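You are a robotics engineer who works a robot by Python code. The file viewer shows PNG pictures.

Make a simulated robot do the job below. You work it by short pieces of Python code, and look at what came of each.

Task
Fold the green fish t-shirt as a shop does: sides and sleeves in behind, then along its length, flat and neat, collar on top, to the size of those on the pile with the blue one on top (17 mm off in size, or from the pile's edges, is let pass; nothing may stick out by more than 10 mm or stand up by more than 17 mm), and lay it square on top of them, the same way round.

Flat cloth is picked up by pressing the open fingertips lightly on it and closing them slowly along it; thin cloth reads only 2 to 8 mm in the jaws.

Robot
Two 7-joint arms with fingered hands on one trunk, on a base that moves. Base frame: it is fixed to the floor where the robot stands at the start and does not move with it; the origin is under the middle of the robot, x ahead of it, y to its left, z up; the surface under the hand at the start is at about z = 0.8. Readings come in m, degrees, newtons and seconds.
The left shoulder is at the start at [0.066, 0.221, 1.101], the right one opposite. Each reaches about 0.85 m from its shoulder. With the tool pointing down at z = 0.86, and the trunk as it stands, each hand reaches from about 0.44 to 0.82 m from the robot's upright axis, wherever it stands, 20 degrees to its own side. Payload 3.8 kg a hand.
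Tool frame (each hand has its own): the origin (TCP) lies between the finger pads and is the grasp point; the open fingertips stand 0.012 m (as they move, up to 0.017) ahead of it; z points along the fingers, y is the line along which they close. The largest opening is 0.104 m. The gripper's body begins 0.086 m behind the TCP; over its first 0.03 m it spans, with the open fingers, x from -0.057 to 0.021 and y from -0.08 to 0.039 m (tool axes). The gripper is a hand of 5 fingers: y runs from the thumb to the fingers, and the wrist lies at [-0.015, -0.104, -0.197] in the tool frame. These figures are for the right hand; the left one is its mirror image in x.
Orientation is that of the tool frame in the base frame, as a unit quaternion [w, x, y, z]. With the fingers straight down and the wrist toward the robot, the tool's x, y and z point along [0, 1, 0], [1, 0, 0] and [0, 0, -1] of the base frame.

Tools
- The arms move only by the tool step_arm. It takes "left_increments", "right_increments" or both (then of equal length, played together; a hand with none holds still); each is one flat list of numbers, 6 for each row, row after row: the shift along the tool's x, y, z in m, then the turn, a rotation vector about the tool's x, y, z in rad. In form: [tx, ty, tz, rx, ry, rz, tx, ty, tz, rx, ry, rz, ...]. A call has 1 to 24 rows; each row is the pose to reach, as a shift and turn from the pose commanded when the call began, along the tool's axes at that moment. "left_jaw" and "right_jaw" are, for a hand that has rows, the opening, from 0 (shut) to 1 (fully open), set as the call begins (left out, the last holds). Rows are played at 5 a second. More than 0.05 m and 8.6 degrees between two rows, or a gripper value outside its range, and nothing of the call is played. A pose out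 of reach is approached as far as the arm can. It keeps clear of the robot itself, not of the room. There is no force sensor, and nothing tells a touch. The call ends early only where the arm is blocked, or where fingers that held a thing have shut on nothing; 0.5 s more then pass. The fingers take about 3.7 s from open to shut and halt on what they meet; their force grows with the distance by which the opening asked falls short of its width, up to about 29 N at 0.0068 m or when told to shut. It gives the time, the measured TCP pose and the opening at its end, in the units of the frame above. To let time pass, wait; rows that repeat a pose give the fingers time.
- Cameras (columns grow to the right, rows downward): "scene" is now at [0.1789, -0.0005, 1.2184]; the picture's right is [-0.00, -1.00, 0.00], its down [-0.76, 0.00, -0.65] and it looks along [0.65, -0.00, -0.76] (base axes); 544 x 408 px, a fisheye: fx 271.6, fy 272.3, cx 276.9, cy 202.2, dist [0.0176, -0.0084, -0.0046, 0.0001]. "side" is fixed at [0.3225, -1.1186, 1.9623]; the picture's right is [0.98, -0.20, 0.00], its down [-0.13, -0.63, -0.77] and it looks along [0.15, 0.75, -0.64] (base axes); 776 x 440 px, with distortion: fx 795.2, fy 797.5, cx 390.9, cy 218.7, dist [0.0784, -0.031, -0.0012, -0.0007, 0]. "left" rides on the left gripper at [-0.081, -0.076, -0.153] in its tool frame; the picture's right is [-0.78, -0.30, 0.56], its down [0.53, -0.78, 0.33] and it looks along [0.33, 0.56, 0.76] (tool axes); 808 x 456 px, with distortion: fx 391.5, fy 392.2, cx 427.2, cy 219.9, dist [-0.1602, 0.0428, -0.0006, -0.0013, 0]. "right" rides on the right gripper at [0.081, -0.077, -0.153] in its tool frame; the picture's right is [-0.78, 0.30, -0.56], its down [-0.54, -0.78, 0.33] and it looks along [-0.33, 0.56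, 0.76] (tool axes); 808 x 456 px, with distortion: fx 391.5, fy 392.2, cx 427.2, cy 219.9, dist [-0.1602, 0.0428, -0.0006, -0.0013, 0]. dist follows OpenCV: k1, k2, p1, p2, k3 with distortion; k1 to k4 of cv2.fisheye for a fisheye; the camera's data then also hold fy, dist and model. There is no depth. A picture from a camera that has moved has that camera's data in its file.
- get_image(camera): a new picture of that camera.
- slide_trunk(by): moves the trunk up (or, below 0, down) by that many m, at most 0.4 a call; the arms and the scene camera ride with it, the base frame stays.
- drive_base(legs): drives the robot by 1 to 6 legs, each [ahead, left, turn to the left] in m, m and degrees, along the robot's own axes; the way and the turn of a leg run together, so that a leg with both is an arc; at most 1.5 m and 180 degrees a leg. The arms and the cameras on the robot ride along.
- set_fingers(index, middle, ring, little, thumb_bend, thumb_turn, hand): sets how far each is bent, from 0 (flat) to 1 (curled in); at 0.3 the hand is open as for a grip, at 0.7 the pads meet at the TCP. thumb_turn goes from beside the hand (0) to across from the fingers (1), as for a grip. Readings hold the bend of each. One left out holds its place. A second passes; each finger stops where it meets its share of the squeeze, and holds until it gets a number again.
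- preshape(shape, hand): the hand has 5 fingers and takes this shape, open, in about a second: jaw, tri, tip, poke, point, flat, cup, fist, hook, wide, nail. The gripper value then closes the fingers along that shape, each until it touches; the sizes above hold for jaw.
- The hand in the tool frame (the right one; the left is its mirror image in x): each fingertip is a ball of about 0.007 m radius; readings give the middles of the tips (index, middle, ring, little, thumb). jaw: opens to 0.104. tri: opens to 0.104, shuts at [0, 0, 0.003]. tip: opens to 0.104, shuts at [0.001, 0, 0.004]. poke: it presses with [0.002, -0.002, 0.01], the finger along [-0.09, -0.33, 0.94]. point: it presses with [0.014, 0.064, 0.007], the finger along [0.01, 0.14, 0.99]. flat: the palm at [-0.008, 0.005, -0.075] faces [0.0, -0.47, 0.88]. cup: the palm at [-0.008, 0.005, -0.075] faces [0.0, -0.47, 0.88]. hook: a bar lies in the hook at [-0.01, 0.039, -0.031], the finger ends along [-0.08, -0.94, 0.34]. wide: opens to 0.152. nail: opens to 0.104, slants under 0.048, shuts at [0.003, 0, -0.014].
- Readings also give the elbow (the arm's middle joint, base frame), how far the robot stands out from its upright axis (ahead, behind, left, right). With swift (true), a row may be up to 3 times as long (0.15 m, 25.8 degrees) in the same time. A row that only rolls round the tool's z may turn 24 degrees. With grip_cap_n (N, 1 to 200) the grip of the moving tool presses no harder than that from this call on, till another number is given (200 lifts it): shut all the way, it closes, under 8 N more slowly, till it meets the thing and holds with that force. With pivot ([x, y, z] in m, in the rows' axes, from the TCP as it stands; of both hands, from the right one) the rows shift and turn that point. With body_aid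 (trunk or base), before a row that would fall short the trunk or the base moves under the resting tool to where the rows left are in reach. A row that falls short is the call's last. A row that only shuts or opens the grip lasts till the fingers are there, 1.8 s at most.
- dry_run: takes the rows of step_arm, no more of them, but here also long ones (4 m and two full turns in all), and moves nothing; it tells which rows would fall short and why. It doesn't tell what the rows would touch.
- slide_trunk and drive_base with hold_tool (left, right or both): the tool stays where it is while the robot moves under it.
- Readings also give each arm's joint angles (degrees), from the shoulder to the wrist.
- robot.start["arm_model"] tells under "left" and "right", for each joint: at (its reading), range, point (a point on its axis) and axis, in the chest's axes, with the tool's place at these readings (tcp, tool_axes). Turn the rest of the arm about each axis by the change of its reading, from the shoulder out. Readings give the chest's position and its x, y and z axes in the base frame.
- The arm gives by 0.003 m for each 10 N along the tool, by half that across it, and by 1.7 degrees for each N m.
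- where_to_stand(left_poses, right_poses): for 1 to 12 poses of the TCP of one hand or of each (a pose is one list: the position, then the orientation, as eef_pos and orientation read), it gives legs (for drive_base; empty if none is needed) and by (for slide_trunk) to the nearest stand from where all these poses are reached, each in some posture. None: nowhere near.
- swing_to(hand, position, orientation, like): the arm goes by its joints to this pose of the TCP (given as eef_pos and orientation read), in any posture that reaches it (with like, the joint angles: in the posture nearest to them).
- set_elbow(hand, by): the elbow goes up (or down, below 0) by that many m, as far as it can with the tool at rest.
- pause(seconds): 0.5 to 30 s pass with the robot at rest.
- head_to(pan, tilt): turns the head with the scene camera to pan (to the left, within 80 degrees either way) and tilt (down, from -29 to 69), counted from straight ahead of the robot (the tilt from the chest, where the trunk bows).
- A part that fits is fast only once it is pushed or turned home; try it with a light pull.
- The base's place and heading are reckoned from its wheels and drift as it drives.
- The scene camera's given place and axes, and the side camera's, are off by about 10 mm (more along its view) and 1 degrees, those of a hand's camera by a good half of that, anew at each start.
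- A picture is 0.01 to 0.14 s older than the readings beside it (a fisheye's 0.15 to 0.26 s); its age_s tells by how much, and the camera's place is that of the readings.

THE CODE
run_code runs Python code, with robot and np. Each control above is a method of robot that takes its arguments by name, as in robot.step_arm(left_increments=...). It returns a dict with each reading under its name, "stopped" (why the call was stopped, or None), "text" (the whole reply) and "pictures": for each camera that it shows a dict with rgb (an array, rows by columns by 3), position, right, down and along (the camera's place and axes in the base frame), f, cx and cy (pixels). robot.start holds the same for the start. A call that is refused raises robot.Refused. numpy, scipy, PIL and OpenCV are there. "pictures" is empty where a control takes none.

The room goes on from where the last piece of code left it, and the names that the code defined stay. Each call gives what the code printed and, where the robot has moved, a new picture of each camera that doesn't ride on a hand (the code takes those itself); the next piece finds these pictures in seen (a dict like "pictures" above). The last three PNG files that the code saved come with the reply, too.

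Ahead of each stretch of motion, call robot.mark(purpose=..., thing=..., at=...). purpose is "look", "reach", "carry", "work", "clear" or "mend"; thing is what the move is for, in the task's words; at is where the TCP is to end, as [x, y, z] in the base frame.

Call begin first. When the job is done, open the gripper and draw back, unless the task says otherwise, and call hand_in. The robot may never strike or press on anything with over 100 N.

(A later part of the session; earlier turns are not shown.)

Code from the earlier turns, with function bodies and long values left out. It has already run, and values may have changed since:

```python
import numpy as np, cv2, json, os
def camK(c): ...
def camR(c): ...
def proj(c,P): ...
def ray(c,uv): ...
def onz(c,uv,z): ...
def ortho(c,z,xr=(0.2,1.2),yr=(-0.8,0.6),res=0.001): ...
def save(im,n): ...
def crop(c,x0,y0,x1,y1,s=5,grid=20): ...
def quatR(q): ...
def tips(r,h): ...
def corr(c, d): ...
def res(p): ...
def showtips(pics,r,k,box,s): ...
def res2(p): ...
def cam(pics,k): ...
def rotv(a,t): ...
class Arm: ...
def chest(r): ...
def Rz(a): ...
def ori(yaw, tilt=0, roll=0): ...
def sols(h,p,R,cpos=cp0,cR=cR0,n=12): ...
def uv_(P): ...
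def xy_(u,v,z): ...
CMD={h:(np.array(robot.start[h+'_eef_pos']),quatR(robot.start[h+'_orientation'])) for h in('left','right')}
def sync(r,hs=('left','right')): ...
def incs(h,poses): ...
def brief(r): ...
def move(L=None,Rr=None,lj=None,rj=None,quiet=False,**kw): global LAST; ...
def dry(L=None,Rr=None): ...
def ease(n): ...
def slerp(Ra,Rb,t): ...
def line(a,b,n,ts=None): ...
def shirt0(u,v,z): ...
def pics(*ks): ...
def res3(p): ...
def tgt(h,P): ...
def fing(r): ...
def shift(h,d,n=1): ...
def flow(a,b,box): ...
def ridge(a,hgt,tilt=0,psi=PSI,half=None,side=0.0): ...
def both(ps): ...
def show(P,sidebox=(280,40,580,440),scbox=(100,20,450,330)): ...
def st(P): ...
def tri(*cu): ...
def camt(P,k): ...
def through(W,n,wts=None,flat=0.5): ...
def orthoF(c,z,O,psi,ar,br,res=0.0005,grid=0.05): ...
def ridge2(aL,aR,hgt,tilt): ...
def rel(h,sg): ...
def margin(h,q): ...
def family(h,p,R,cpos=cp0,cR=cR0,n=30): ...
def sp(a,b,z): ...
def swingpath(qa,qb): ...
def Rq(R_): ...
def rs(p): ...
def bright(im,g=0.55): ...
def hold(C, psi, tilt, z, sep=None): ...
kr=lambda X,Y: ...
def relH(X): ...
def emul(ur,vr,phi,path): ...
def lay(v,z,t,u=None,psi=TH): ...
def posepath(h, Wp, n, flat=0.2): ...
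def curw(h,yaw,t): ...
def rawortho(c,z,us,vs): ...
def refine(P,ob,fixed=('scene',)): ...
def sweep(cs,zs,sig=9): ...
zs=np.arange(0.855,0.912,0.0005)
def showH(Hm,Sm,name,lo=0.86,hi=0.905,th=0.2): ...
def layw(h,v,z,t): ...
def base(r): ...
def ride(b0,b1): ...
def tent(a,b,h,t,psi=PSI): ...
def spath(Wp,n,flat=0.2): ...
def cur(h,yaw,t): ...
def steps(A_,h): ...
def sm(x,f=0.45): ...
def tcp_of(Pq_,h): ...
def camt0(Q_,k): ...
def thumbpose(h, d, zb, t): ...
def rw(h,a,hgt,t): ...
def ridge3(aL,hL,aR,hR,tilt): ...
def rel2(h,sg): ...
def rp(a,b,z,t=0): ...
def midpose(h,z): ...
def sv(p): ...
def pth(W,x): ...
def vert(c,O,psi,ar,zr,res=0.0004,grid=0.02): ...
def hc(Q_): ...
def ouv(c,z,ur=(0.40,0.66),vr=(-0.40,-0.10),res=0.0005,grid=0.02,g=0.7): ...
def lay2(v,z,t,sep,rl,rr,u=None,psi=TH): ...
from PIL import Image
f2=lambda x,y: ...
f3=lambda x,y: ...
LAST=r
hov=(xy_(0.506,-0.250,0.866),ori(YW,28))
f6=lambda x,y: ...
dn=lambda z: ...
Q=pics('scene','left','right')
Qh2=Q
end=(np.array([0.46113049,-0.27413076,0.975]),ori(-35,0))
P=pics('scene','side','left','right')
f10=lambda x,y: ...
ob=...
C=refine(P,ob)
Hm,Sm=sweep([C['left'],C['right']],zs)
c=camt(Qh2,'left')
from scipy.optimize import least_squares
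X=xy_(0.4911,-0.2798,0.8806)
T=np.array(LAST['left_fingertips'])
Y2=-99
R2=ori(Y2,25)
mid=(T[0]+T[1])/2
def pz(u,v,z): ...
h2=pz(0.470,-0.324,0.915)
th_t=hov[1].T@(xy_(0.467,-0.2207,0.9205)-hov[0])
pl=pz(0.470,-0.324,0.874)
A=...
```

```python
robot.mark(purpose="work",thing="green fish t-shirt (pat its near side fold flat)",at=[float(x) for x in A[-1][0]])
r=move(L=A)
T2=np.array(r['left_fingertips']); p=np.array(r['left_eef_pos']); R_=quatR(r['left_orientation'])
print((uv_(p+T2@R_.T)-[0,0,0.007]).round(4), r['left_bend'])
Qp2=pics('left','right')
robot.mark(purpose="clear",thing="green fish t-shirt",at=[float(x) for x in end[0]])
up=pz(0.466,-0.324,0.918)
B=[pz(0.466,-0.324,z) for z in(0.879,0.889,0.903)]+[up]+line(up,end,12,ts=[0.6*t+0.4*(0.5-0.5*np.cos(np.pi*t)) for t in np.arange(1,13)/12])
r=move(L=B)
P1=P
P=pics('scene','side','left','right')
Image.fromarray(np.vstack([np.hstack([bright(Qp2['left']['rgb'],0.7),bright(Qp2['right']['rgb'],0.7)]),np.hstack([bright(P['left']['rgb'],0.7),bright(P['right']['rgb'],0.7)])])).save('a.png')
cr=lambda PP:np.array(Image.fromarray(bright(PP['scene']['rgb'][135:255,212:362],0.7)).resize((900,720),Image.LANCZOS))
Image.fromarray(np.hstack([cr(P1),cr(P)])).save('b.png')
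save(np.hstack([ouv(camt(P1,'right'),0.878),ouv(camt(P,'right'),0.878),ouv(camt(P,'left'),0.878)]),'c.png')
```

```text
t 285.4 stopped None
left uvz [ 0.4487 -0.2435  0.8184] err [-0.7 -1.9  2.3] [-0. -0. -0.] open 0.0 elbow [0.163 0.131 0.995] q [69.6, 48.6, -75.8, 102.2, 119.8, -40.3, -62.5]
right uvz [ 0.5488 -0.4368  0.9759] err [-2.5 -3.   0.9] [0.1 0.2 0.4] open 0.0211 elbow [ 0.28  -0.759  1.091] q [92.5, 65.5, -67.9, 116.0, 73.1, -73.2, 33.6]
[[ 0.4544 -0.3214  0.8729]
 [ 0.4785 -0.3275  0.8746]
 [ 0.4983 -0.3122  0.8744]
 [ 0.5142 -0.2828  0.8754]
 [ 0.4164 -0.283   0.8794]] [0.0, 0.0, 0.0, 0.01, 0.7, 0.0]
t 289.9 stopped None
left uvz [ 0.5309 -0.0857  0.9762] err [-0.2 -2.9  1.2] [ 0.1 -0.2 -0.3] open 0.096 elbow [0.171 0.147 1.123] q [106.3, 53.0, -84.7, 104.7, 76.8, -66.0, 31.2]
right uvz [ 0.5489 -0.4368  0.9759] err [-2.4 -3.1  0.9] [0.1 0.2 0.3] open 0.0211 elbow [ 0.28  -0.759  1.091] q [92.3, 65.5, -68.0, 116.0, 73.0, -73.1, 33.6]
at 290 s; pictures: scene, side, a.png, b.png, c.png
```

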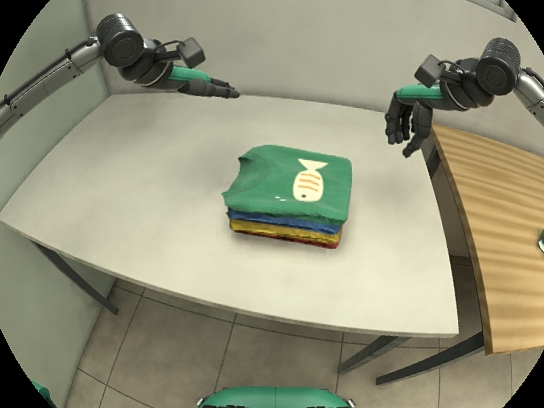

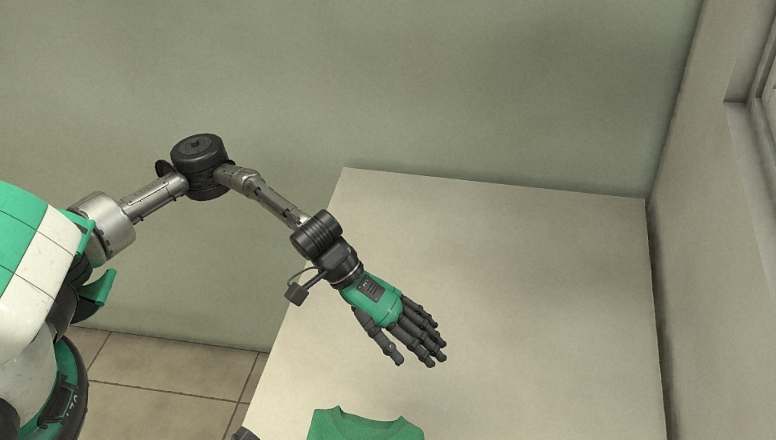

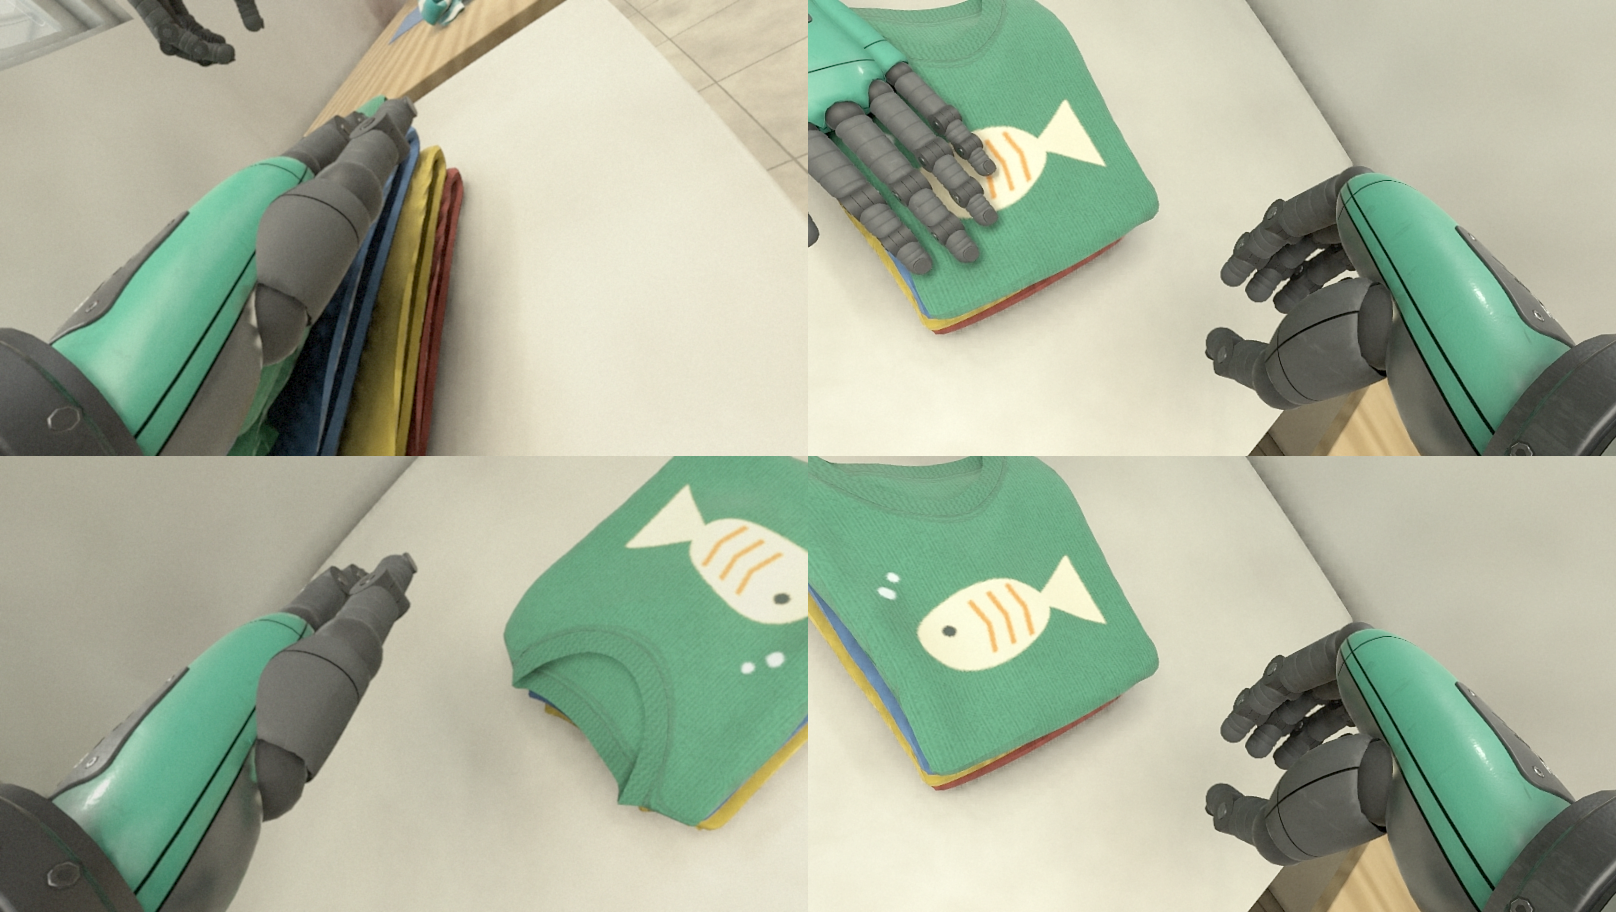

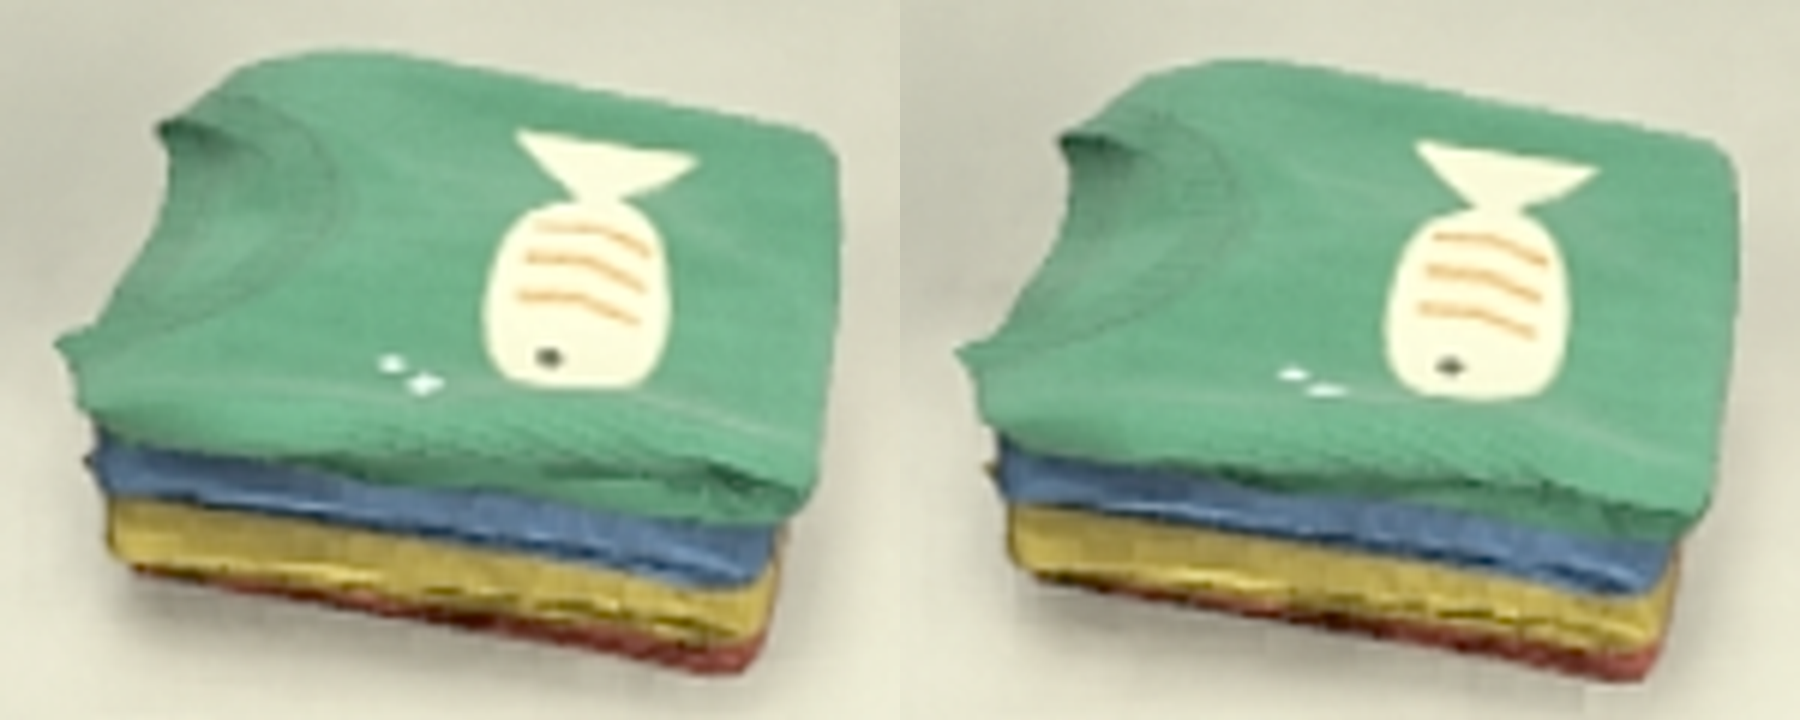

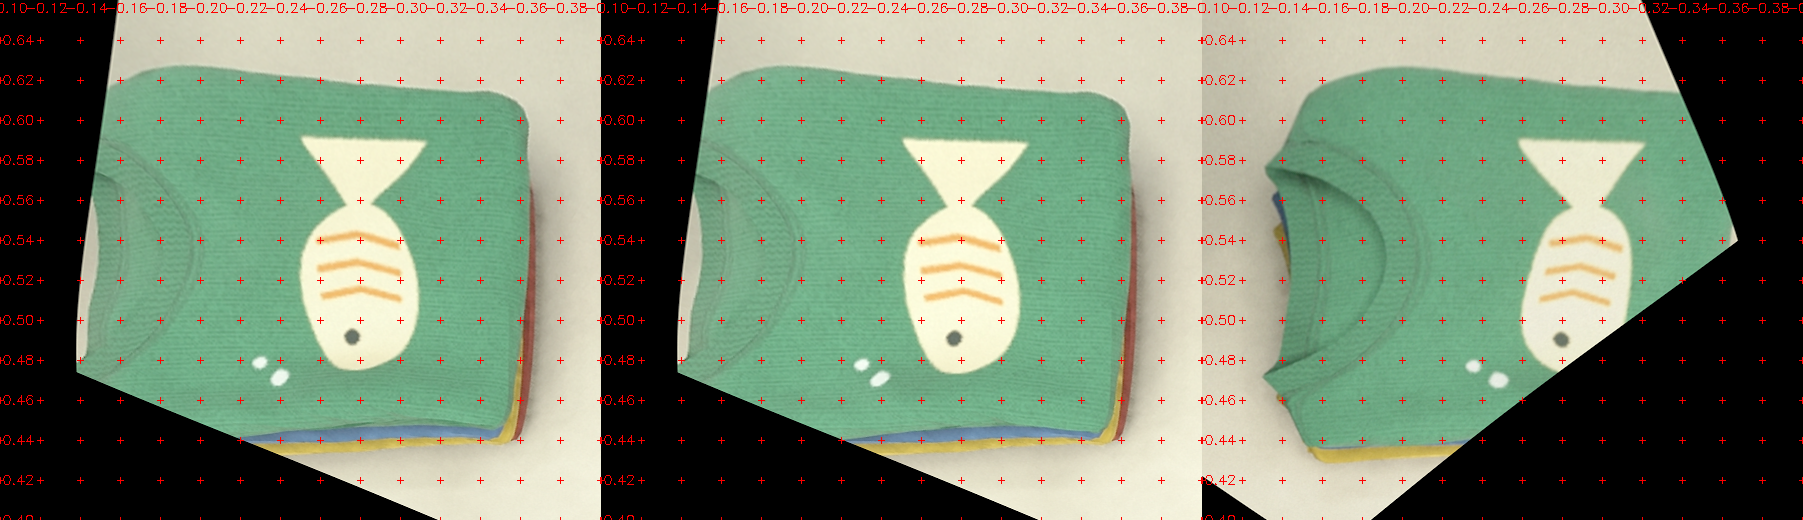

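```python
def track(k,pt,w=9):
    a=cv2.cvtColor(P1[k]['rgb'],cv2.COLOR_RGB2GRAY); b=cv2.cvtColor(P[k]['rgb'],cv2.COLOR_RGB2GRAY)
    b=np.clip(b.astype(float)*a.mean()/b.mean(),0,255).astype(np.uint8)
    q,st,_=cv2.calcOpticalFlowPyrLK(a,b,np.float32([[pt]]),None,winSize=(2*w+1,2*w+1),maxLevel=1); return q[0,0].astype(float)
ob2={n:{k:track(k,pt,5 if k=='scene' else 9) for k,pt in v.items()} for n,v in ob.items()}
C=refine(P,ob2)
robot.mark(purpose="clear",thing="green fish t-shirt",at=[float(x) for x in CMD['right'][0]+xy_(-0.04,-0.02,0.03)])
r=move(L=shift('left',xy_(-0.04,0.04,0.03),6),Rr=shift('right',xy_(-0.04,-0.02,0.03),6),rj=1.0)
Q=pics('scene')
Image.fromarray(bright(Q['scene']['rgb'],0.7)).resize((1360,1020),Image.LANCZOS).save('a.png')
```

```text
cost 7.1
eye [ 0.4905 -0.2804  0.8813]
tailC [ 0.5866 -0.2568  0.8856]
tailF [ 0.5843 -0.3186  0.8859]
b1 [ 0.4771 -0.2361  0.8832]
b2 [ 0.4697 -0.247   0.8867]
s1a [ 0.5334 -0.2692  0.8929]
s1b [ 0.5317 -0.3054  0.889 ]
s2a [ 0.5211 -0.2689  0.8895]
s2b [ 0.5198 -0.3046  0.8854]
s3a [ 0.5094 -0.2685  0.8853]
s3b [ 0.5084 -0.3037  0.8814]
t 291.5 stopped None
left uvz [ 0.4918 -0.0457  1.0061] err [ 0.6 -3.2  1.1] [ 0.1  0.1 -0.3] open 0.096 elbow [0.126 0.171 1.13 ] q [110.2, 62.7, -83.5, 110.5, 83.0, -68.8, 26.8]
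right uvz [ 0.5087 -0.4566  1.0057] err [-2.6 -2.8  0.7] [0.1 0.1 0.3] open 0.1023 elbow [ 0.252 -0.78   1.101] q [94.4, 72.4, -64.0, 123.6, 78.7, -76.6, 34.4]
at 292 s; pictures: scene, side, a.png
```

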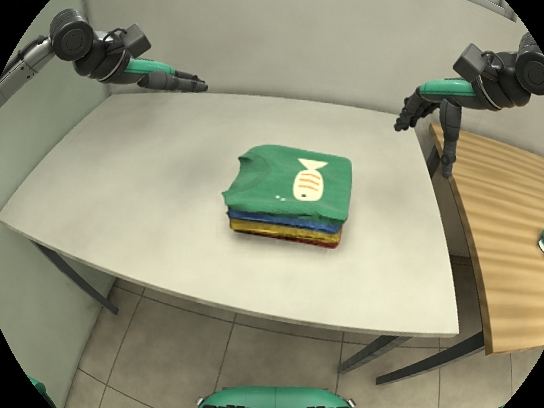

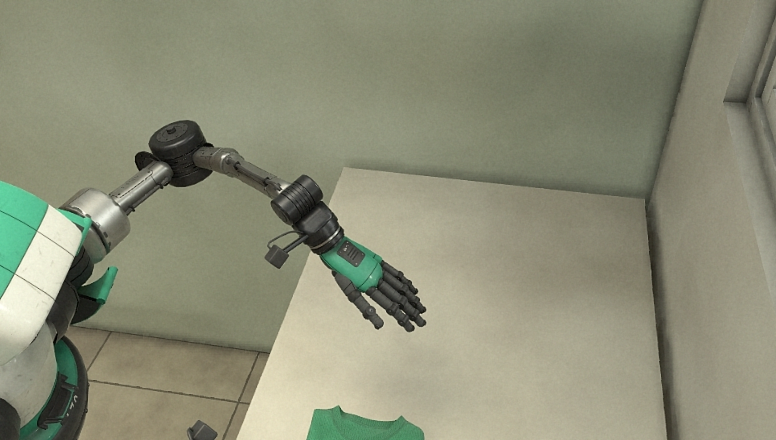

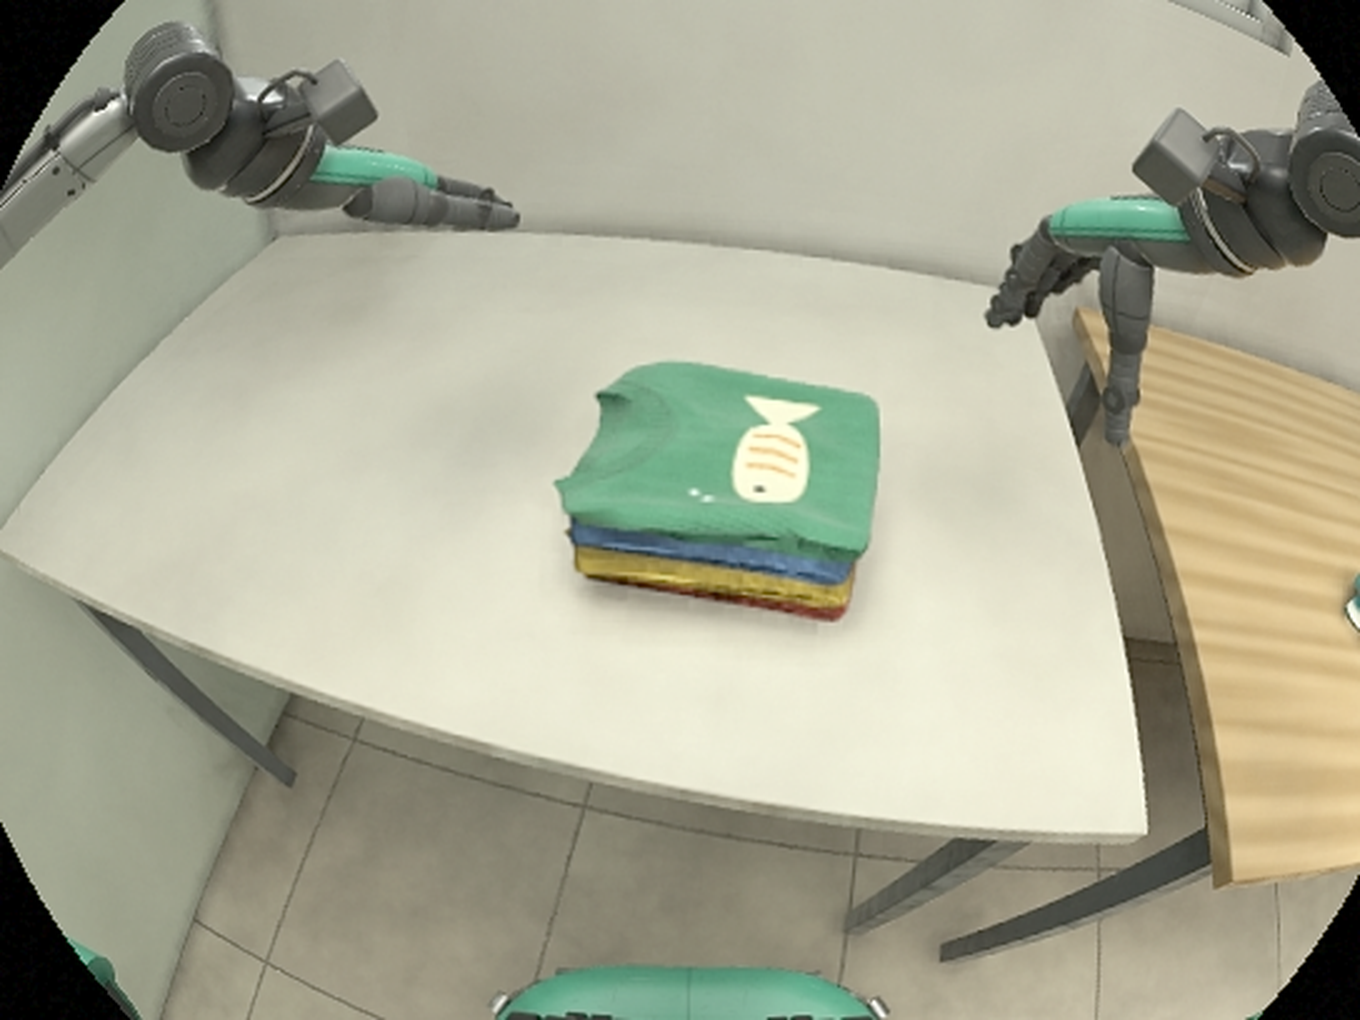

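Request:
hand_in()

```text
Handed in.
```

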